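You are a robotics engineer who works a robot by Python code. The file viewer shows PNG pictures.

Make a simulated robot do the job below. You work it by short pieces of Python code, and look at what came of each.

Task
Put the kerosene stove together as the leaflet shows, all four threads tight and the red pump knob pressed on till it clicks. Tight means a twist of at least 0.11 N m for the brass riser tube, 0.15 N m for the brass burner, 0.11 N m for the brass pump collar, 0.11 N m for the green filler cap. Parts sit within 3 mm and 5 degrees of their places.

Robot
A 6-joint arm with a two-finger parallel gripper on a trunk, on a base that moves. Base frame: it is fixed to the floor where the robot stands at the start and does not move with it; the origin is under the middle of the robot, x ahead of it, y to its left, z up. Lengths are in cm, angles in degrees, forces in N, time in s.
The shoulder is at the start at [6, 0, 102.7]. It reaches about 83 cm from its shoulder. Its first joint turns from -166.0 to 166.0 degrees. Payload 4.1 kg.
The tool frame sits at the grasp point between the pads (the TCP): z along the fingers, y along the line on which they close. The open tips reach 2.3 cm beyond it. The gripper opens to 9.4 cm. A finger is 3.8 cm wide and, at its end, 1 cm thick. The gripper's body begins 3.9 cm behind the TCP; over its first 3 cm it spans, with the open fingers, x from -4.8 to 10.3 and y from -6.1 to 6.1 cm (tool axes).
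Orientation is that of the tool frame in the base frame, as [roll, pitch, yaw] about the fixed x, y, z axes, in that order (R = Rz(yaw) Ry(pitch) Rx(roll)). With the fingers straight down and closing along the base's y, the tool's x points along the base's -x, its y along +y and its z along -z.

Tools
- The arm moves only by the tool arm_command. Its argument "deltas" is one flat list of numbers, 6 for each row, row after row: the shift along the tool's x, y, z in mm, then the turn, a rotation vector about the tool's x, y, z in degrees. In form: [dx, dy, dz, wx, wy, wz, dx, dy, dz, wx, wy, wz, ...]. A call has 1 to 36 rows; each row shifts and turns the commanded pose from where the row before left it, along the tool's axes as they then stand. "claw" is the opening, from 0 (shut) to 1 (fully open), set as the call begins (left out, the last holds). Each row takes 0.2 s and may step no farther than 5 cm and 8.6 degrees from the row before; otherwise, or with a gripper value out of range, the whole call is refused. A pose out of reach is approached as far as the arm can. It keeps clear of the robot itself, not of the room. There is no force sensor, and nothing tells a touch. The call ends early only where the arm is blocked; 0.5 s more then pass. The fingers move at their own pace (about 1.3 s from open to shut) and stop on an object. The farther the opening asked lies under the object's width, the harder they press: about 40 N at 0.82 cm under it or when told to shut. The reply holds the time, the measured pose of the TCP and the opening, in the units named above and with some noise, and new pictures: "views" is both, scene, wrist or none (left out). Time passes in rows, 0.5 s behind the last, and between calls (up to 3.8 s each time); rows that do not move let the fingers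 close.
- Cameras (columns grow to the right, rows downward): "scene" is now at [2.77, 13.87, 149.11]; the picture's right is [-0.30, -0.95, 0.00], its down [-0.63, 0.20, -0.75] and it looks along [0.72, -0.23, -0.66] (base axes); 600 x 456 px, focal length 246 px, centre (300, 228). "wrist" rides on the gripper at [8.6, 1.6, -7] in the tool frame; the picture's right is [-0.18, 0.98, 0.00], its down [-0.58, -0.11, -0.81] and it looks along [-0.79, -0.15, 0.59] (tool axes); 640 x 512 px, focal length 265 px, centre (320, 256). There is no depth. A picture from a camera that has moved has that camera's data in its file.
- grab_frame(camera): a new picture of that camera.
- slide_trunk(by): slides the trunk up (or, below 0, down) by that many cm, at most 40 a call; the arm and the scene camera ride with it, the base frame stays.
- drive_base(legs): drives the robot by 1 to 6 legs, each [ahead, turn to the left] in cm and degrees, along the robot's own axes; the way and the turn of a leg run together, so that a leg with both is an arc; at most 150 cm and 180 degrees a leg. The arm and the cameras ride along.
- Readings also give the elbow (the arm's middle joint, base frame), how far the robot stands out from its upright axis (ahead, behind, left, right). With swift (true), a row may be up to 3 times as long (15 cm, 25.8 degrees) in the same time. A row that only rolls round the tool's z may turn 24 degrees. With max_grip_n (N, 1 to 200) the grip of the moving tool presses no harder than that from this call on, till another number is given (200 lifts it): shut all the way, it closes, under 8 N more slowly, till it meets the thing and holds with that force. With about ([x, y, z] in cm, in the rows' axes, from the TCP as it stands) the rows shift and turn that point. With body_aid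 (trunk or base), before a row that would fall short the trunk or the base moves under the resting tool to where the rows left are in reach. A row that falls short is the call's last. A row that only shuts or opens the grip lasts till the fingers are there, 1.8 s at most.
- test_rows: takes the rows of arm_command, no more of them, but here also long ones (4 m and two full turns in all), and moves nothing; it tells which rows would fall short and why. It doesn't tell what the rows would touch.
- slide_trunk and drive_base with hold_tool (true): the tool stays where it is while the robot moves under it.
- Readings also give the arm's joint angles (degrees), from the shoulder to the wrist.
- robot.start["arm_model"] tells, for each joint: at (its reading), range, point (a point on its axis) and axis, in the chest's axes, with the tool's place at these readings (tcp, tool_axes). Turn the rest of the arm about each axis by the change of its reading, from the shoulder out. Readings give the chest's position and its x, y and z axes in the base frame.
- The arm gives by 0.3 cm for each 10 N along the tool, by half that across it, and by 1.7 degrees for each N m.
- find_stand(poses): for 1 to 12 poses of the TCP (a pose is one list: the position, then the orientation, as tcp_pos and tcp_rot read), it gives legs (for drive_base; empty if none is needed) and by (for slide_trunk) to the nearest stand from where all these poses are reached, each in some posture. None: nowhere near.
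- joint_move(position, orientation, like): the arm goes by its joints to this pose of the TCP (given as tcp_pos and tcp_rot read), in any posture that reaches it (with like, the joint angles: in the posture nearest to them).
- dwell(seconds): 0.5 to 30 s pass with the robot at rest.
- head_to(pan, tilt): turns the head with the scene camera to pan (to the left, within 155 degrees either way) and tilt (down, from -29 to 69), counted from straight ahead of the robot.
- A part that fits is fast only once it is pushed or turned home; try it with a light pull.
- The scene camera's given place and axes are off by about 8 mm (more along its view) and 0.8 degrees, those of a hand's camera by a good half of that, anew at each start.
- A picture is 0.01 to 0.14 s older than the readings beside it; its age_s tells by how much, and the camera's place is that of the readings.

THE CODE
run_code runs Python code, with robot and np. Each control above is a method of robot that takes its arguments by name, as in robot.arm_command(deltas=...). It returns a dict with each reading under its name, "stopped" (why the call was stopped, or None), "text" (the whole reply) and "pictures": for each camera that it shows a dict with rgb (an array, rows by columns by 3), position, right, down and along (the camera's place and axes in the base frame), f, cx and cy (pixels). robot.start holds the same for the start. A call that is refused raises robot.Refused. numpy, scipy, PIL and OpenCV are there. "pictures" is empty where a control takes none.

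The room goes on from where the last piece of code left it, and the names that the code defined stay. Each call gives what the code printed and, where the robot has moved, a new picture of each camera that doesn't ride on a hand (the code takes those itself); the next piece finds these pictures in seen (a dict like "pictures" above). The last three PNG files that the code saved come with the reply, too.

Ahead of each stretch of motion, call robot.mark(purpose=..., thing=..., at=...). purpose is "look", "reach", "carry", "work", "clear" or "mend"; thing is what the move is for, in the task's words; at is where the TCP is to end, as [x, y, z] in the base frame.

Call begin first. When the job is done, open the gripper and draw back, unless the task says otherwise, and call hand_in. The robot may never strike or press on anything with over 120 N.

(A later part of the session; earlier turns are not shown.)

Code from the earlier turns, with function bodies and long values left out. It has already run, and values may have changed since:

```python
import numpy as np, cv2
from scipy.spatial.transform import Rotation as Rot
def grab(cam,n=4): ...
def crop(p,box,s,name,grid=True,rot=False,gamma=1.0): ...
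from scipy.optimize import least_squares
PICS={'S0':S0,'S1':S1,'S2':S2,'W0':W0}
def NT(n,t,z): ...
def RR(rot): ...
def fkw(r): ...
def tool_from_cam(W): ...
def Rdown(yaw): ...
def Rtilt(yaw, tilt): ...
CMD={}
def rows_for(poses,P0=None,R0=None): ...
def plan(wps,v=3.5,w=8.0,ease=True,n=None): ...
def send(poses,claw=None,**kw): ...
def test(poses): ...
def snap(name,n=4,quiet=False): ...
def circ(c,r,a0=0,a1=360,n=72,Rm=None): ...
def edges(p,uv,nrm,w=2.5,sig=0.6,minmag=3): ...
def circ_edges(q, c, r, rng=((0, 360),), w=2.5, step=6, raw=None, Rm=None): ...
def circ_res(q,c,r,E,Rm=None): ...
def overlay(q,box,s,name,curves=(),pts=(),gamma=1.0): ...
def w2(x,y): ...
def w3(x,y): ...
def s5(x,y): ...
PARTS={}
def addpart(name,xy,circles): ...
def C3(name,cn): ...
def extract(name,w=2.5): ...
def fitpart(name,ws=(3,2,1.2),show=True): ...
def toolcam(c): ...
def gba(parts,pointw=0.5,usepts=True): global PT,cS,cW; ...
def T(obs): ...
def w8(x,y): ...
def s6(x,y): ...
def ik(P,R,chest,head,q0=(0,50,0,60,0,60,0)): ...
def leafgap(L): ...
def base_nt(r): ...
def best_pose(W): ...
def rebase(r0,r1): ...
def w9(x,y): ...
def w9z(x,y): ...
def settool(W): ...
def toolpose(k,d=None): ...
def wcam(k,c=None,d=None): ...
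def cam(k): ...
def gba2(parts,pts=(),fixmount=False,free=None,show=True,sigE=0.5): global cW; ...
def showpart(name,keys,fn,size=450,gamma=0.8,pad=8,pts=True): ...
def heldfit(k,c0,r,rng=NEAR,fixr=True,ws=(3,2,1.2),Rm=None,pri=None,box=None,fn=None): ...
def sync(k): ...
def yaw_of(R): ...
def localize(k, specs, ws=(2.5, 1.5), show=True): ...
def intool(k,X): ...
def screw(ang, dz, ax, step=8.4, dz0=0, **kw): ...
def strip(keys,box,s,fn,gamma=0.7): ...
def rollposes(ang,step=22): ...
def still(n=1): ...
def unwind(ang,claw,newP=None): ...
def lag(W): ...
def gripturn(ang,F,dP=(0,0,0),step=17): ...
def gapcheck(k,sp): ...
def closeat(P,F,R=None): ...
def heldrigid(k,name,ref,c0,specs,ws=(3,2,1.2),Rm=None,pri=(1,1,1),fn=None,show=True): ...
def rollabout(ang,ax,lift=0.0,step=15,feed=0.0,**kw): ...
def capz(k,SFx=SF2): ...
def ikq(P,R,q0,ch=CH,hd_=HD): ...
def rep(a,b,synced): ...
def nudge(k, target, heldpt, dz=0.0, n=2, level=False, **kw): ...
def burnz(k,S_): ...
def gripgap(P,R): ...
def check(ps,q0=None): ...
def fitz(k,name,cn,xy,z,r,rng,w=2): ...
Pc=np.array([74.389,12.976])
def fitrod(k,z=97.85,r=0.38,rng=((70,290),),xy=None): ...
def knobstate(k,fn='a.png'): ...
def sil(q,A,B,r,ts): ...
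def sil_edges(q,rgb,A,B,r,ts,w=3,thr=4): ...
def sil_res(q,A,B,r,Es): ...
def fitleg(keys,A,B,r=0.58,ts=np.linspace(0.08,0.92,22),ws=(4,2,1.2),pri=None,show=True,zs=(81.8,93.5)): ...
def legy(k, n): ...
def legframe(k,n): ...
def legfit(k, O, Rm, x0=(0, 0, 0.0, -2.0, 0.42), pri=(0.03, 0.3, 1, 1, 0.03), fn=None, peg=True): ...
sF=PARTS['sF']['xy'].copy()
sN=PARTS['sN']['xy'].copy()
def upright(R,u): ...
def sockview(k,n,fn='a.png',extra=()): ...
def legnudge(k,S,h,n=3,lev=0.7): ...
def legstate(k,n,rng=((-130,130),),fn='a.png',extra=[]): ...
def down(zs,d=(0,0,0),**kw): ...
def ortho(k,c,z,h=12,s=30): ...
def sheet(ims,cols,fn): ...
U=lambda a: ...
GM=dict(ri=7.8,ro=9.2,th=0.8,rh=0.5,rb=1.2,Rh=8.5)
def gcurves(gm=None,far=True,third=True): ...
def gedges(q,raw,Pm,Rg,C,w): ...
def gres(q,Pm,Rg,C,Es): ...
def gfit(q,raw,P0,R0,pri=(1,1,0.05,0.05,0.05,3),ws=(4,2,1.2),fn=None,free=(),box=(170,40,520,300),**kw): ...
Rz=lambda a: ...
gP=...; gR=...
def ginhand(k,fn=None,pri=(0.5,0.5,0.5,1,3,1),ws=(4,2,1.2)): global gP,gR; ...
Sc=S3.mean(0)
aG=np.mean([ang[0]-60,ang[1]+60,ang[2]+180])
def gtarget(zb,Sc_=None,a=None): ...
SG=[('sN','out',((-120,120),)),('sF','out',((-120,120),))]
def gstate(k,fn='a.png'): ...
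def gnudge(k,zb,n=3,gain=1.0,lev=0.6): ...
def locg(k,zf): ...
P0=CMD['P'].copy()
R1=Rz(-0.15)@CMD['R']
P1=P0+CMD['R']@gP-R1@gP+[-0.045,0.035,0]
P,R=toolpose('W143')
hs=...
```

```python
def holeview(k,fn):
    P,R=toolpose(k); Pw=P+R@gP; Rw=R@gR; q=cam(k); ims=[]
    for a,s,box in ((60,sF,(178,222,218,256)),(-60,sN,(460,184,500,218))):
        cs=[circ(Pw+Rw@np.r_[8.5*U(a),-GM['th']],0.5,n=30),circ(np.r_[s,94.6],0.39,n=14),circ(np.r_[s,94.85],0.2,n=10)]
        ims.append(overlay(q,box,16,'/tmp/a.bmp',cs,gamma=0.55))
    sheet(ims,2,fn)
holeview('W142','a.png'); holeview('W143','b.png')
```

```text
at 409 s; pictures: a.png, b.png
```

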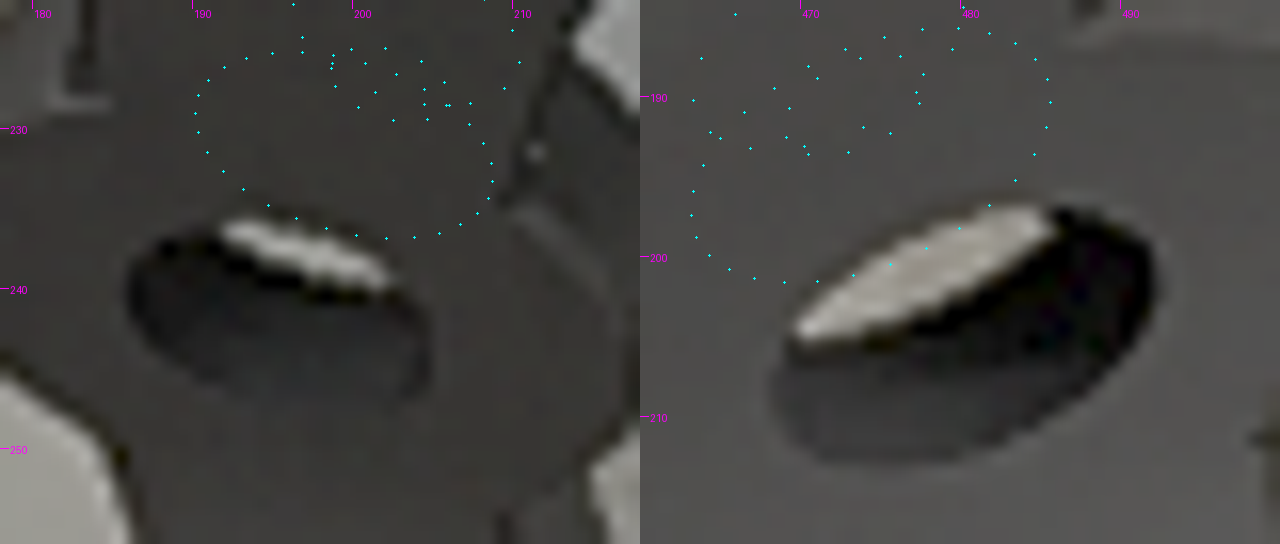

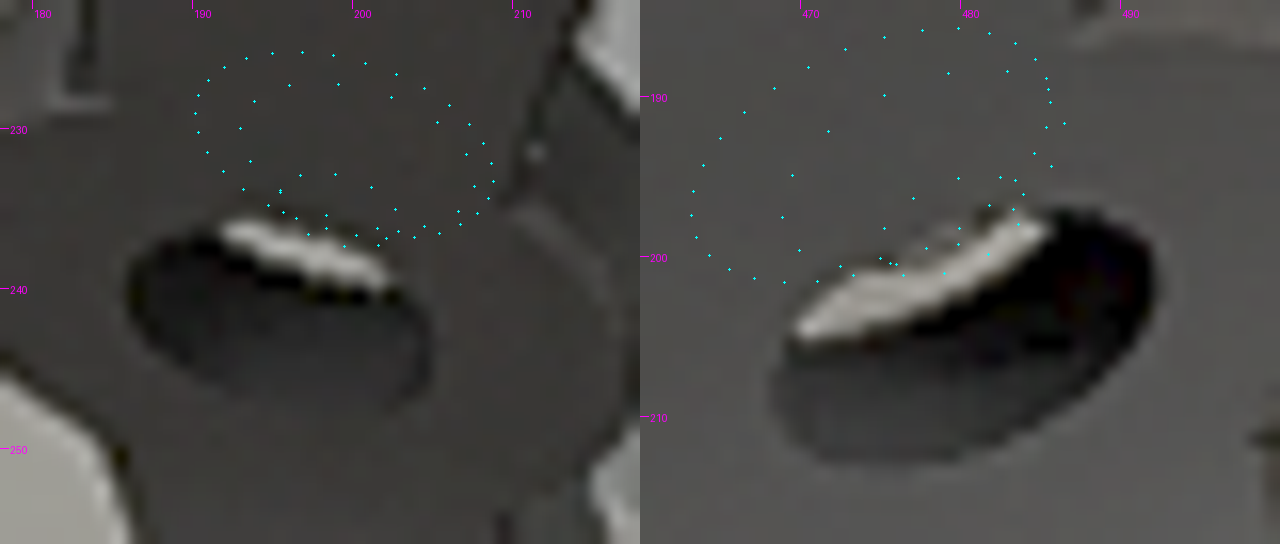

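```python
down((0.1,0.3,0.5),(-0.07,-0.025,0)); snap('W144'); ginhand('W144',ws=(2,1.2)); locg('W144',79.46); Pw,Rw,hs=gstate('W144','/tmp/x.bmp'); holeview('W144','a.png')
```

```text
W144 cmd [69.168 25.901 96.645] q [-18.6, 60.4, 0.0, 59.7, 0.2, 59.8, -70.8] open 0.74 chest [10.22, -2.86, 115.9] [-59.0, 0.0] t 409.5
  cam-cmd [0.091 0.03  0.064] [ 0.053 -0.131  0.3  ]  tcp-cmd [-0.008 -0.051  0.085] [-0.041 -0.181  0.357]  fk-cmd [ 0.109 -0.146  0.048] [ 0.042 -0.19   0.241]
dx [ 0.002  0.     0.001  0.003 -0.001  0.021] med px 0.08 sd [0.007 0.005 0.009 0.066 0.135 0.099]
W144 spoke in tool [-0.082  0.011  1.975] [-0.029  0.017 -0.045]
W144 d [ 0.007 -0.017  0.005 -0.007  0.002  0.063] med px 0.19 tool-cmd [ 0.057 -0.053  0.129]
holes - sockets (sF,sN,sL)
 [[-0.057  0.01  93.98 ]
 [-0.019 -0.047 93.987]
 [-0.118 -0.007 94.02 ]] centre [-0.064 -0.017] turn 0.29
at 410 s; pictures: scene, b.png, a.png
```

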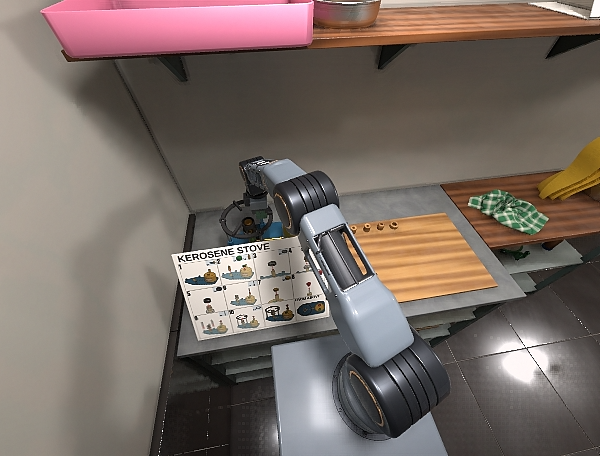

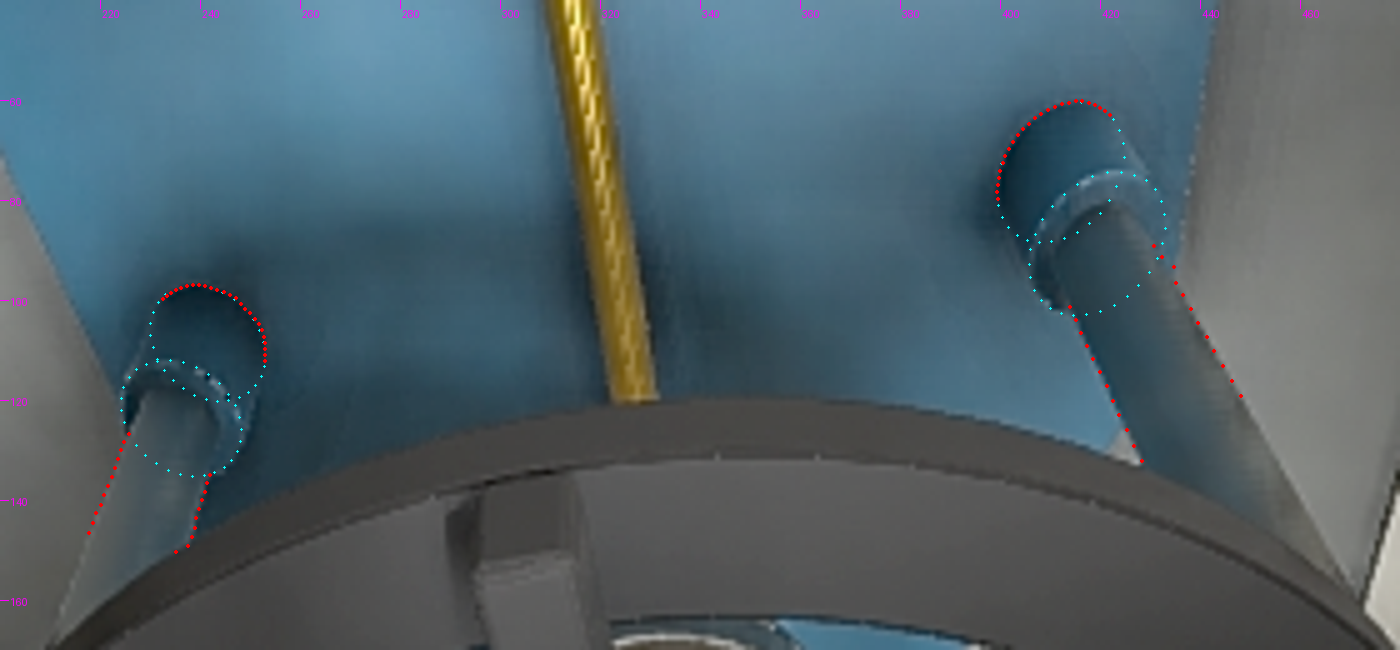

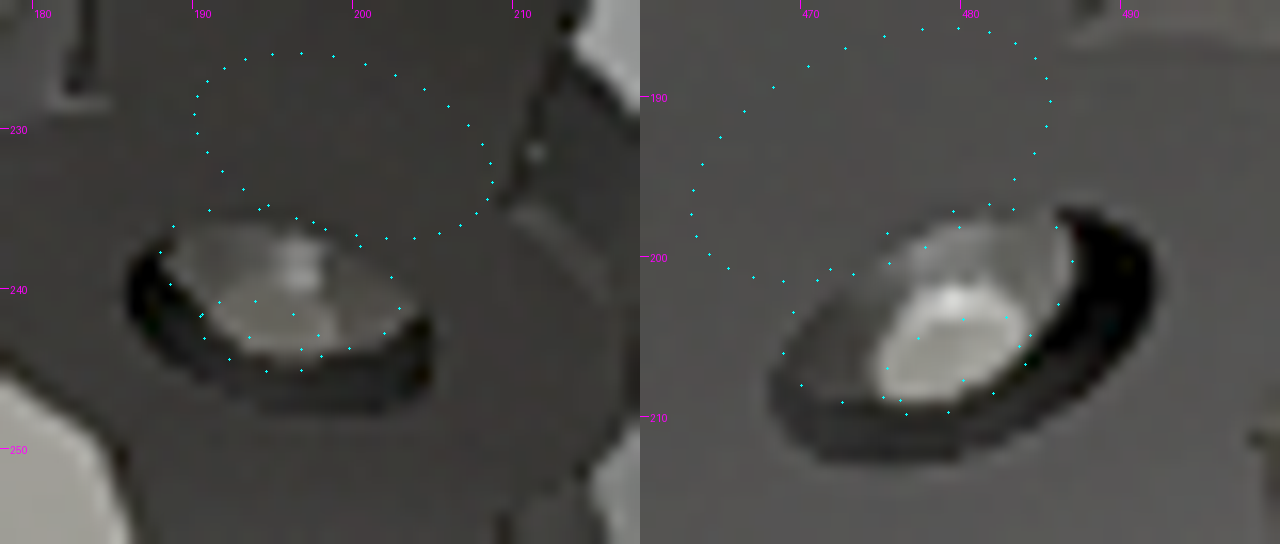

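```python
down((0.15,0.3,0.42),(0.03,0.0,0)); snap('W145'); ginhand('W145',ws=(2,1.2)); locg('W145',79.46); Pw,Rw,hs=gstate('W145','/tmp/x.bmp'); holeview('W145','a.png')
```

```text
W145 cmd [69.198 25.901 96.225] q [-18.6, 60.7, 0.0, 59.4, 0.1, 59.9, -70.3] open 0.74 chest [10.15, -2.9, 115.92] [-59.0, 0.0] t 410.2
  cam-cmd [0.116 0.046 0.438] [-0.121 -0.211 -0.126]  tcp-cmd [-0.028 -0.061  0.475] [-0.028 -0.279 -0.143]  fk-cmd [ 0.062 -0.188  0.38 ] [-0.062 -0.173 -0.209]
dx [-0.001 -0.001  0.    -0.031  0.023  0.006] med px 0.08 sd [0.007 0.005 0.009 0.066 0.135 0.098]
W145 spoke in tool [-0.083  0.012  1.977] [-0.06  -0.007 -0.051]
W145 d [ 0.009 -0.019  0.001  0.003  0.021  0.076] med px 0.22 tool-cmd [ 0.053 -0.047  0.507]
holes - sockets (sF,sN,sL)
 [[-0.013 -0.044 93.936]
 [ 0.009  0.013 93.939]
 [ 0.016  0.01  93.951]] centre [ 0.004 -0.008] turn -0.15
at 410 s; pictures: scene, b.png, a.png
```

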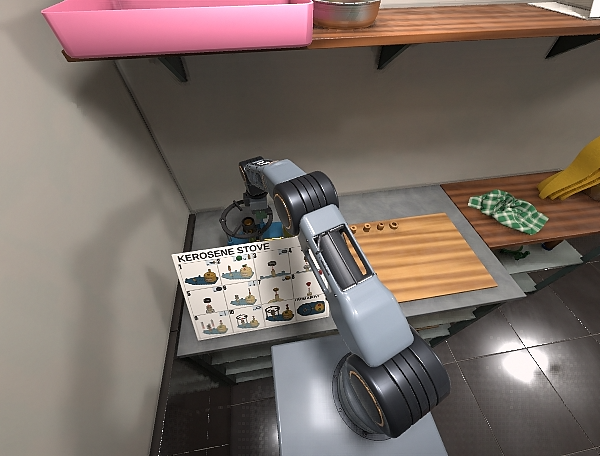

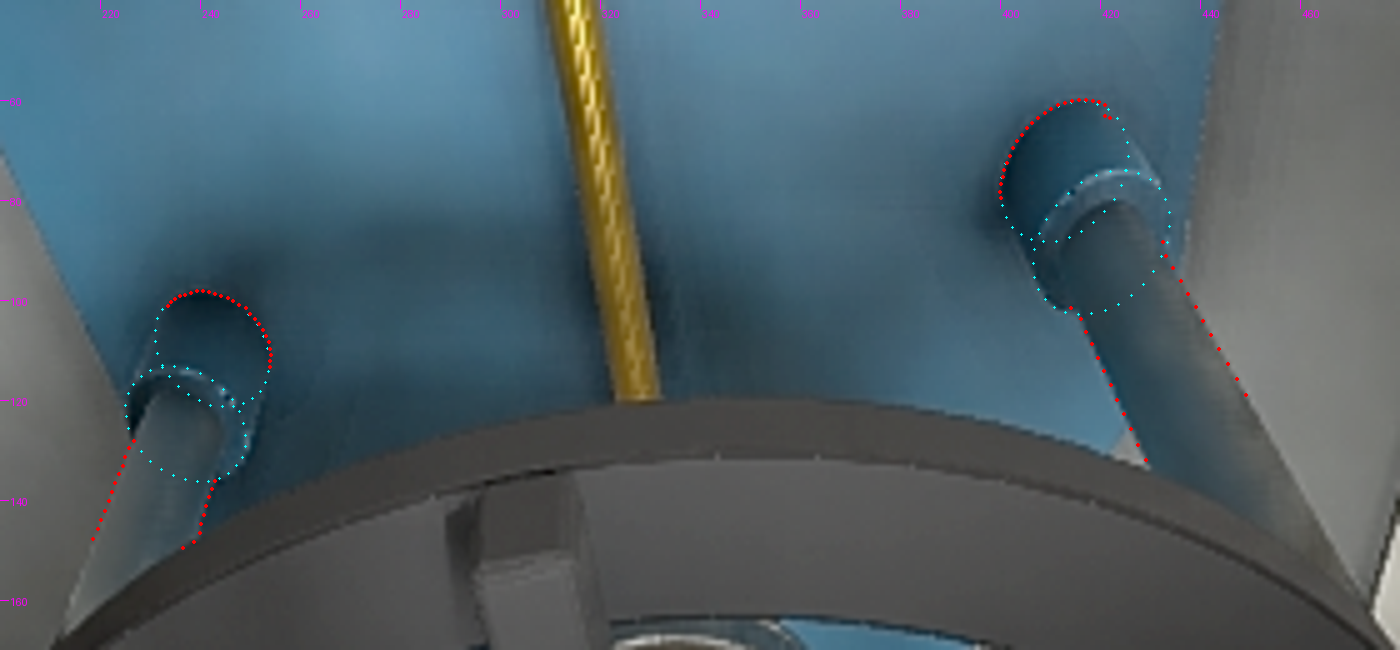

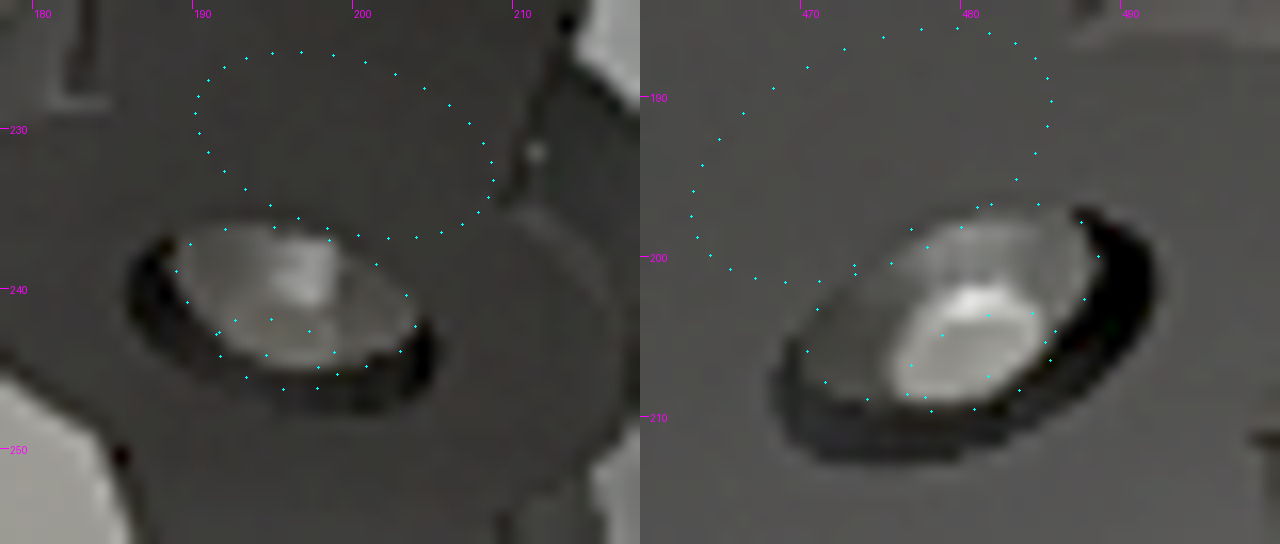

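```python
robot.mark(purpose='clear',thing='grate',at=[69.2,25.9,104.0])
P0=CMD['P'].copy(); R0=CMD['R'].copy()
send([(P0+[0,0,z],R0) for z in (0.25,0.42,0.45,0.5,1.2,2.8,5.0,7.0,8.0)],claw=0.26); snap('W146')
localize('W146',SG)
Pm2,Rg2,_=gfit(cam('W146'),PICS['W146'],np.r_[Sc,94.76],Rz(aG),pri=(1,1,0.5,2,2,3),third=False)
print(Pm2-np.r_[Sc,0],Rot.from_matrix(Rg2@Rz(aG).T).as_rotvec(degrees=True))
crop(cam('W146'),(170,0,500,290),4,'a.png',gamma=0.65)
```

```text
W146 cmd [ 69.198  25.901 104.225] q [-18.6, 53.7, 0.0, 58.9, 0.1, 67.3, -70.3] open 2.43 chest [10.18, -2.88, 115.9] [-59.0, 0.0] t 412.4
  cam-cmd [-0.09   0.041 -0.106] [-0.082 -0.186 -0.171]  tcp-cmd [-0.078 -0.181  0.035] [-0.028 -0.279 -0.143]  fk-cmd [-0.03  -0.23  -0.061] [-0.023 -0.243 -0.198]
W146 d [ 0.004  0.    -0.016  0.022  0.023  0.034] med px 0.27 tool [ 69.154  25.8   104.216] tool-cmd [-0.044 -0.1   -0.009] [-0.055 -0.216 -0.187]
dx [ 0.021  0.003 -0.005 -0.089  0.144 -0.08 ] med px 0.11 sd [0.008 0.007 0.018 0.143 0.294 0.11 ]
[ 0.006 -0.021 94.755] [ 0.13   0.108 -0.08 ]
at 412 s; pictures: scene, a.png
```

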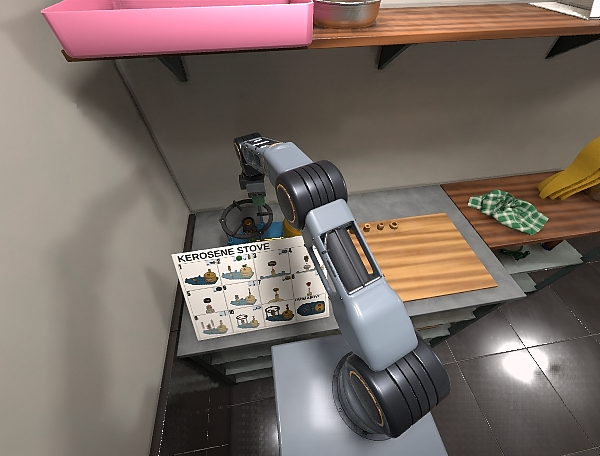

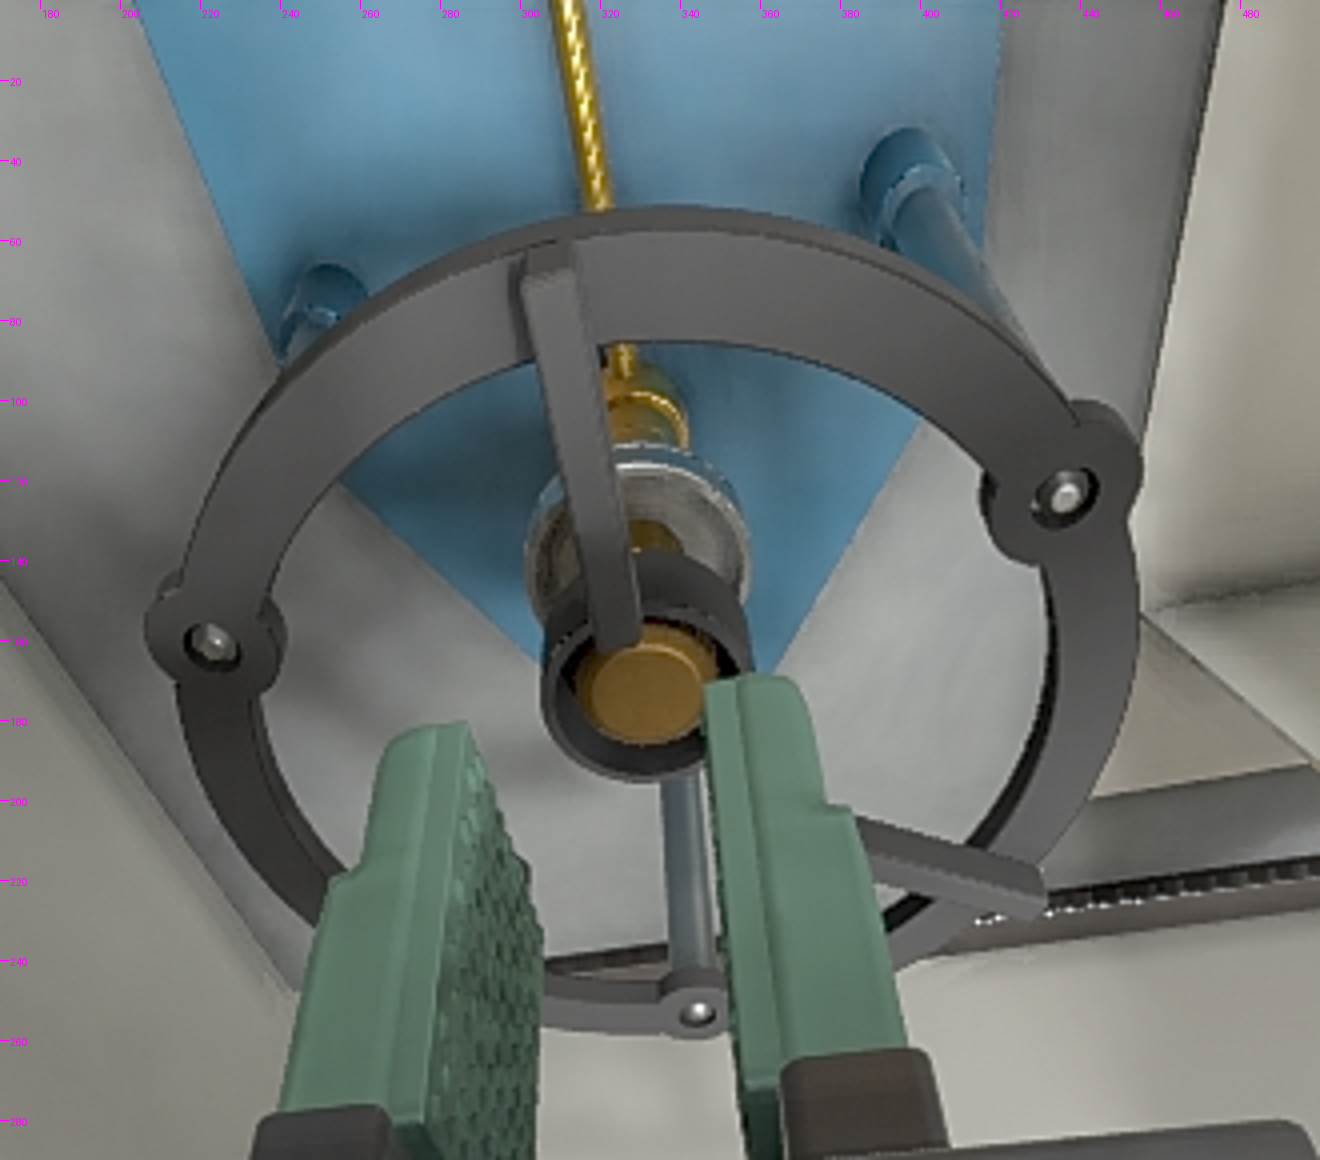

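```python
E=NT(68,-9,116)
robot.mark(purpose='clear',thing='kerosene stove',at=[float(v) for v in E])
ps=plan([(NT(71.5,8,109),Rdown(278)),(E,Rdown(279))],v=4.0); check(ps); print(test(ps))
send(ps,claw=1.0); snap('W147')
localize('W147',[('col2','top',((-120,120),)),('sN','out',((-120,120),))])
q=cam('W147')
crop(q,(200,30,470,290),5,'a.png',gamma=0.75)
overlay(q,(200,30,470,290),5,'b.png',[circ(np.r_[Pc,97+2.39],1.442,n=30),circ(np.r_[Pc,97+1.47],1.442,n=30),circ(np.r_[Pc,94.15],1.657,n=30),circ(np.r_[Sc,94.76],9.18,n=90)],gamma=0.75)
S=grab('scene',4); crop(S,(165,170,345,350),6,'c.png',grid=False)
```

```text
ik err 0.0 arm gap 23.9 hand gap 12.9 min elbow 60.0 max J6 95.0 min J5 68.0 end q [  5.  32.  76.   0.  72. -95.] rows 9
every row is in reach
None
W147 cmd [ 68.571   1.748 116.   ] q [4.9, 31.0, 0.0, 76.9, 0.0, 71.8, -94.8] open 9.38 chest [10.19, -2.88, 115.9] [-59.0, 0.0] t 414.5
  cam-cmd [-0.143  0.029  0.154] [-0.116 -0.28  -0.083]  tcp-cmd [-0.161 -0.078  0.11 ] [-0.068 -0.213 -0.1  ]  fk-cmd [-0.138 -0.066  0.185] [ 0.018 -0.297 -0.217]
W147 d [ 0.039  0.005 -0.003  0.006  0.085  0.071] med px 0.26 tool [ 68.429   1.795 116.221] tool-cmd [-0.142  0.047  0.221] [-0.041 -0.265 -0.117]
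at 414 s; pictures: scene, a.png, b.png, c.png
```

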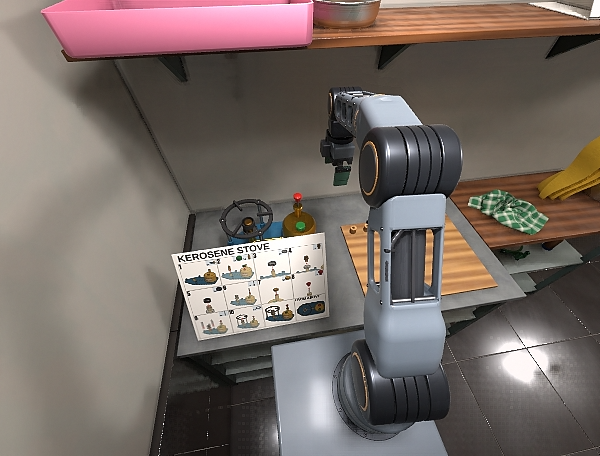

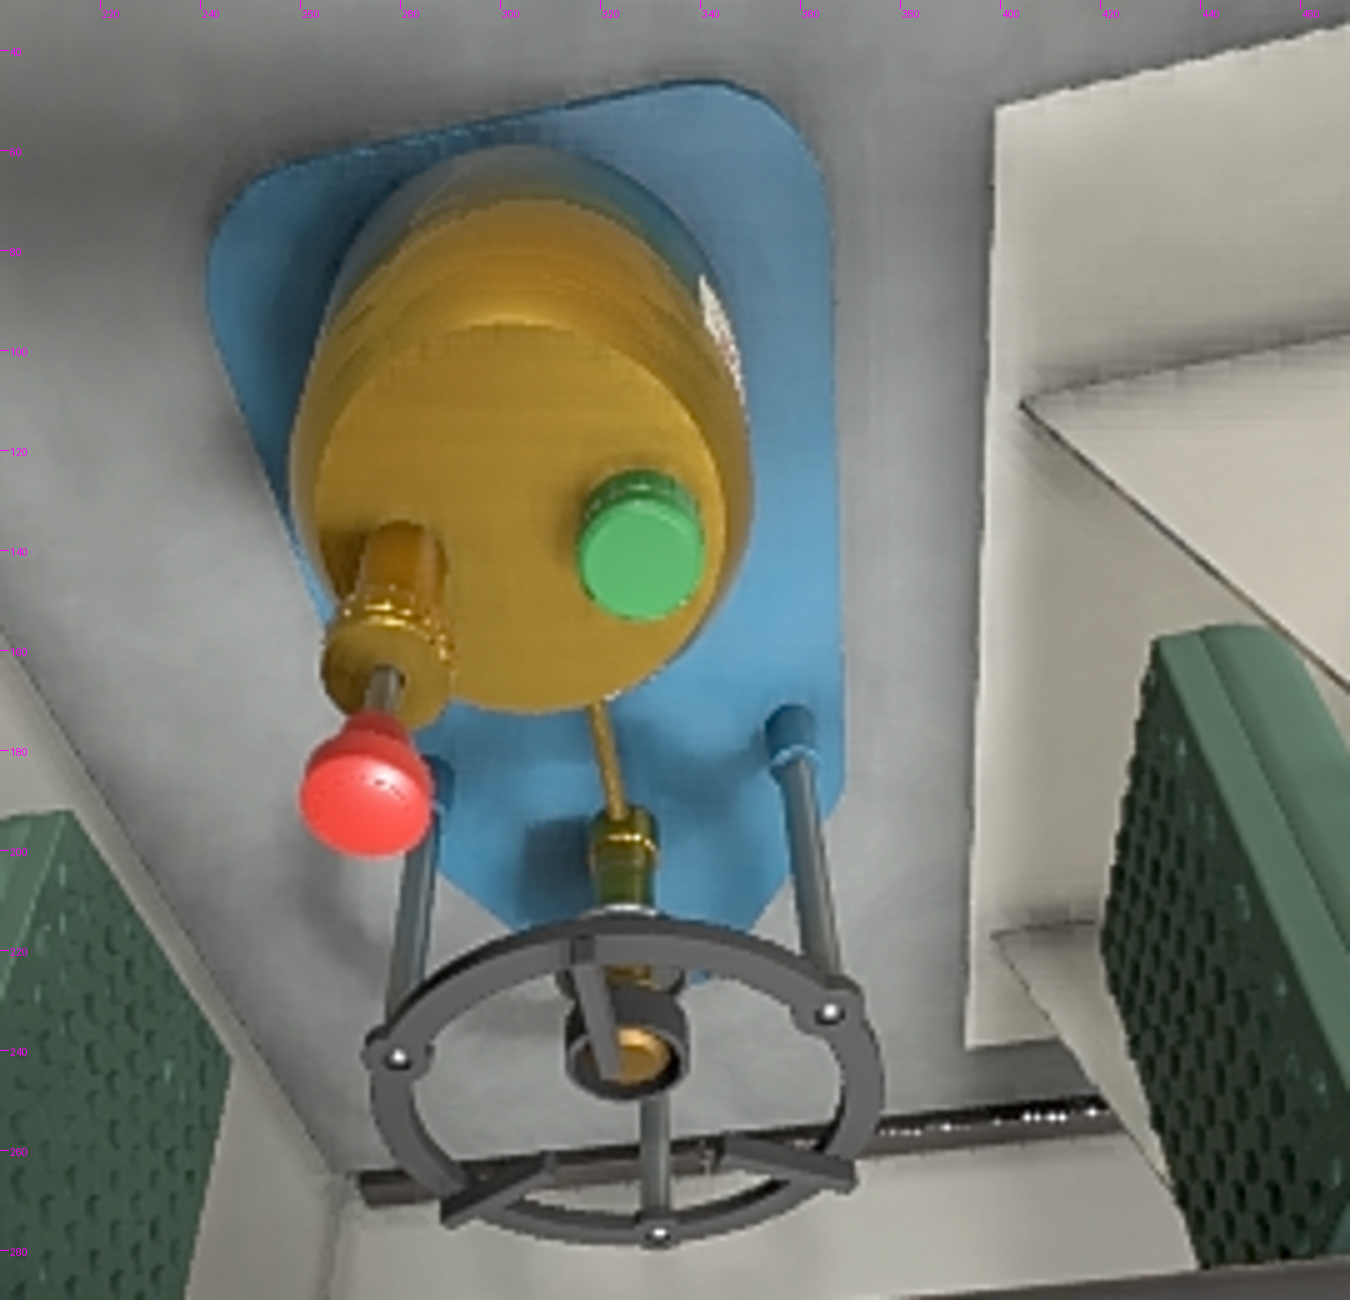

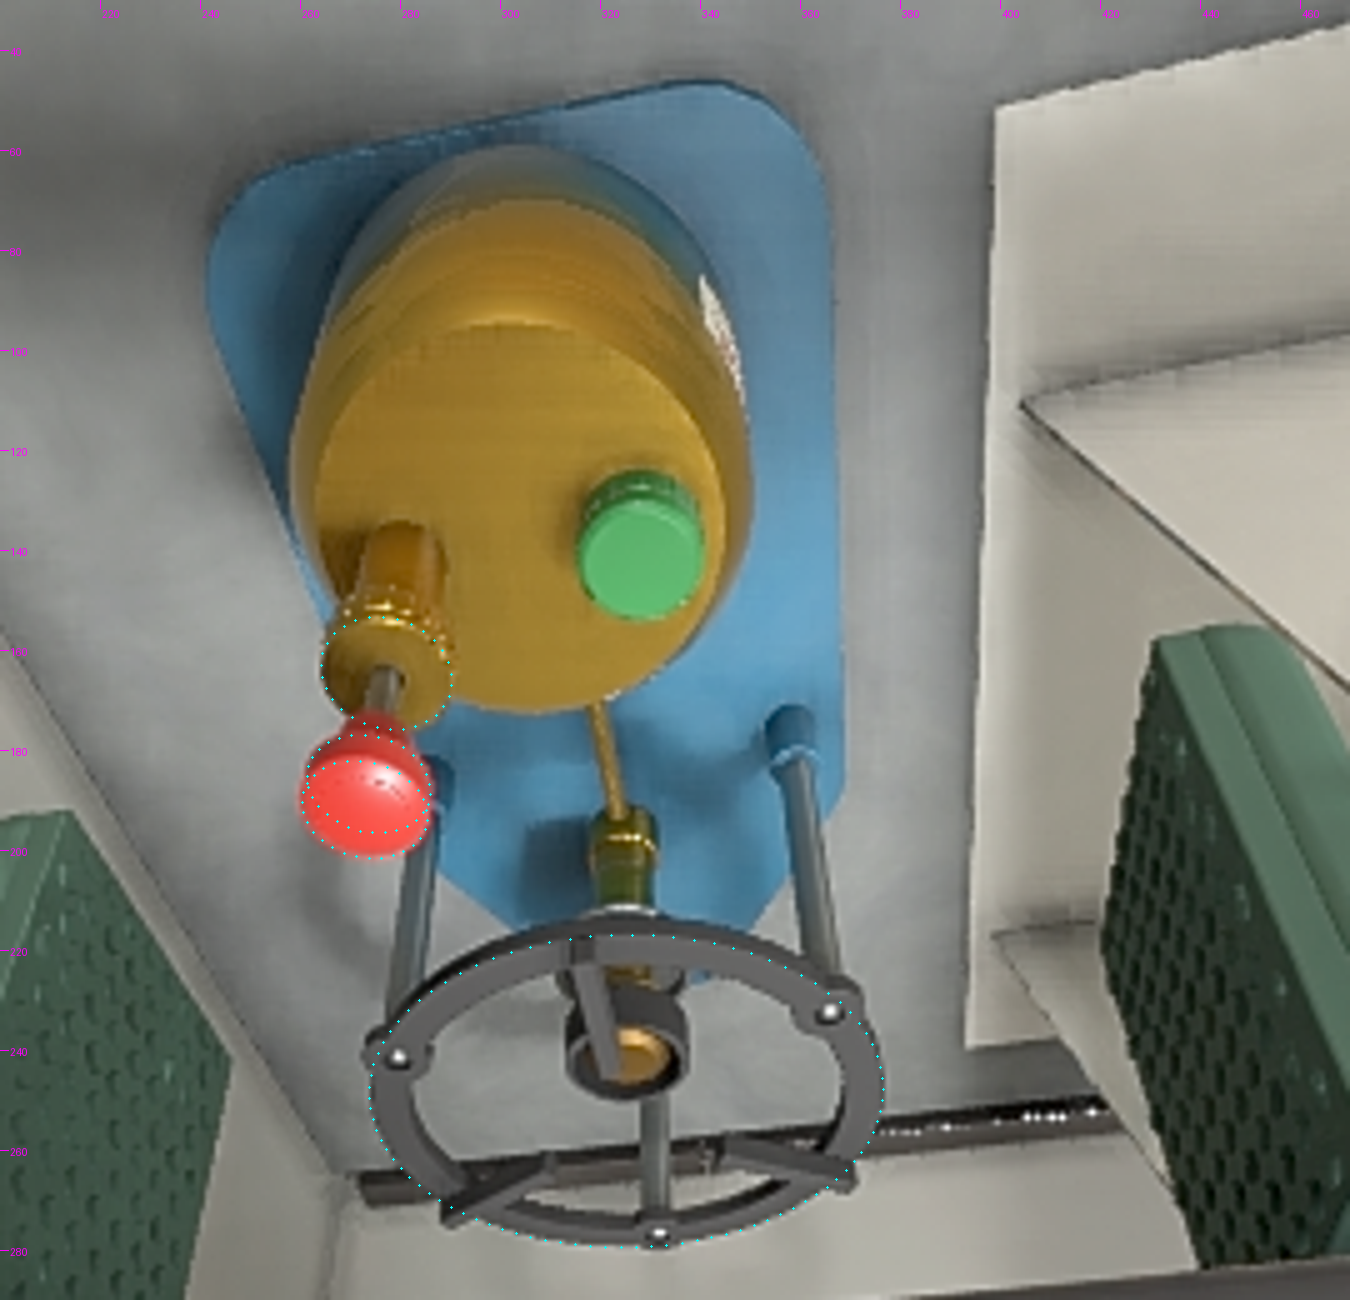

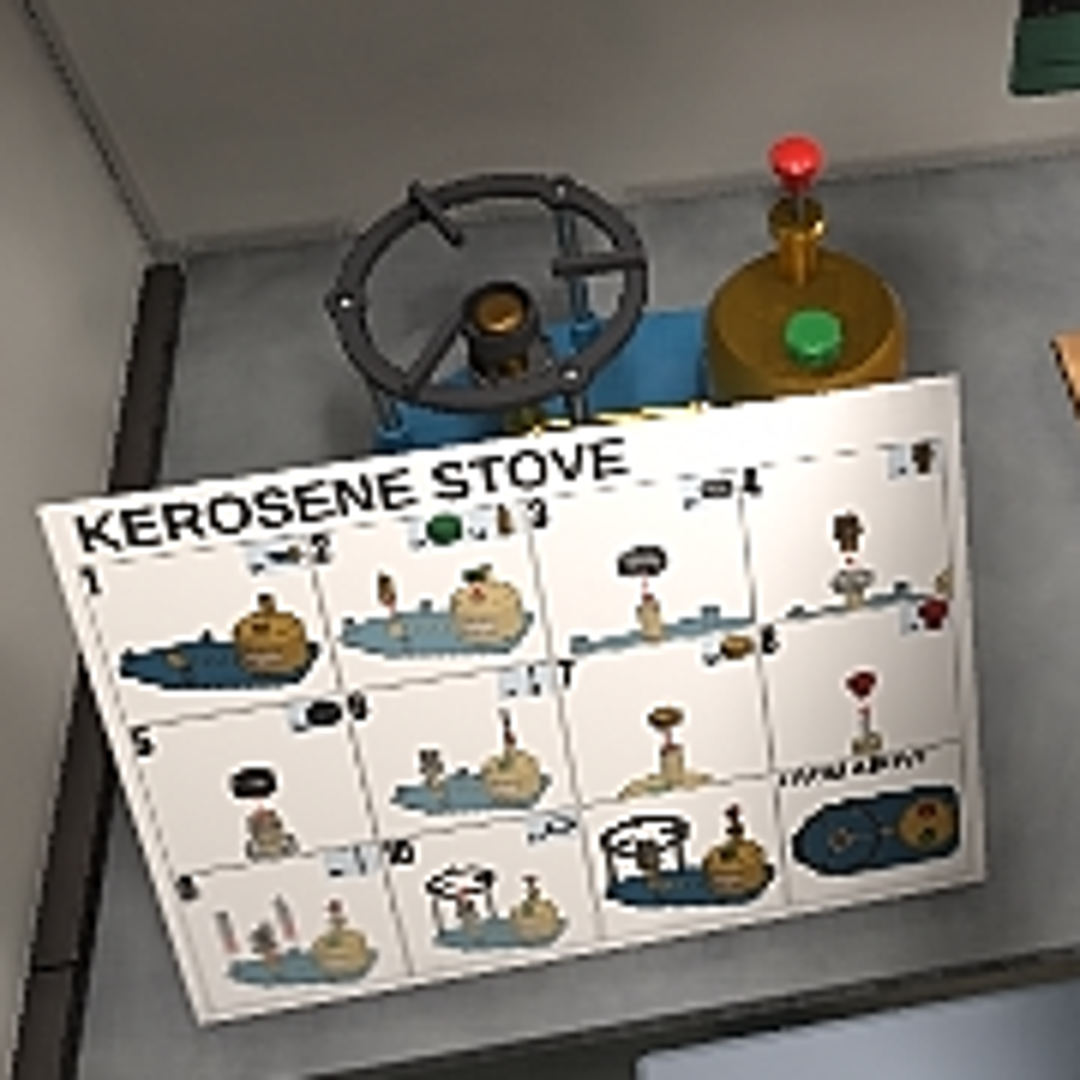

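Request:
hand_in()

```text
Handed in.
```

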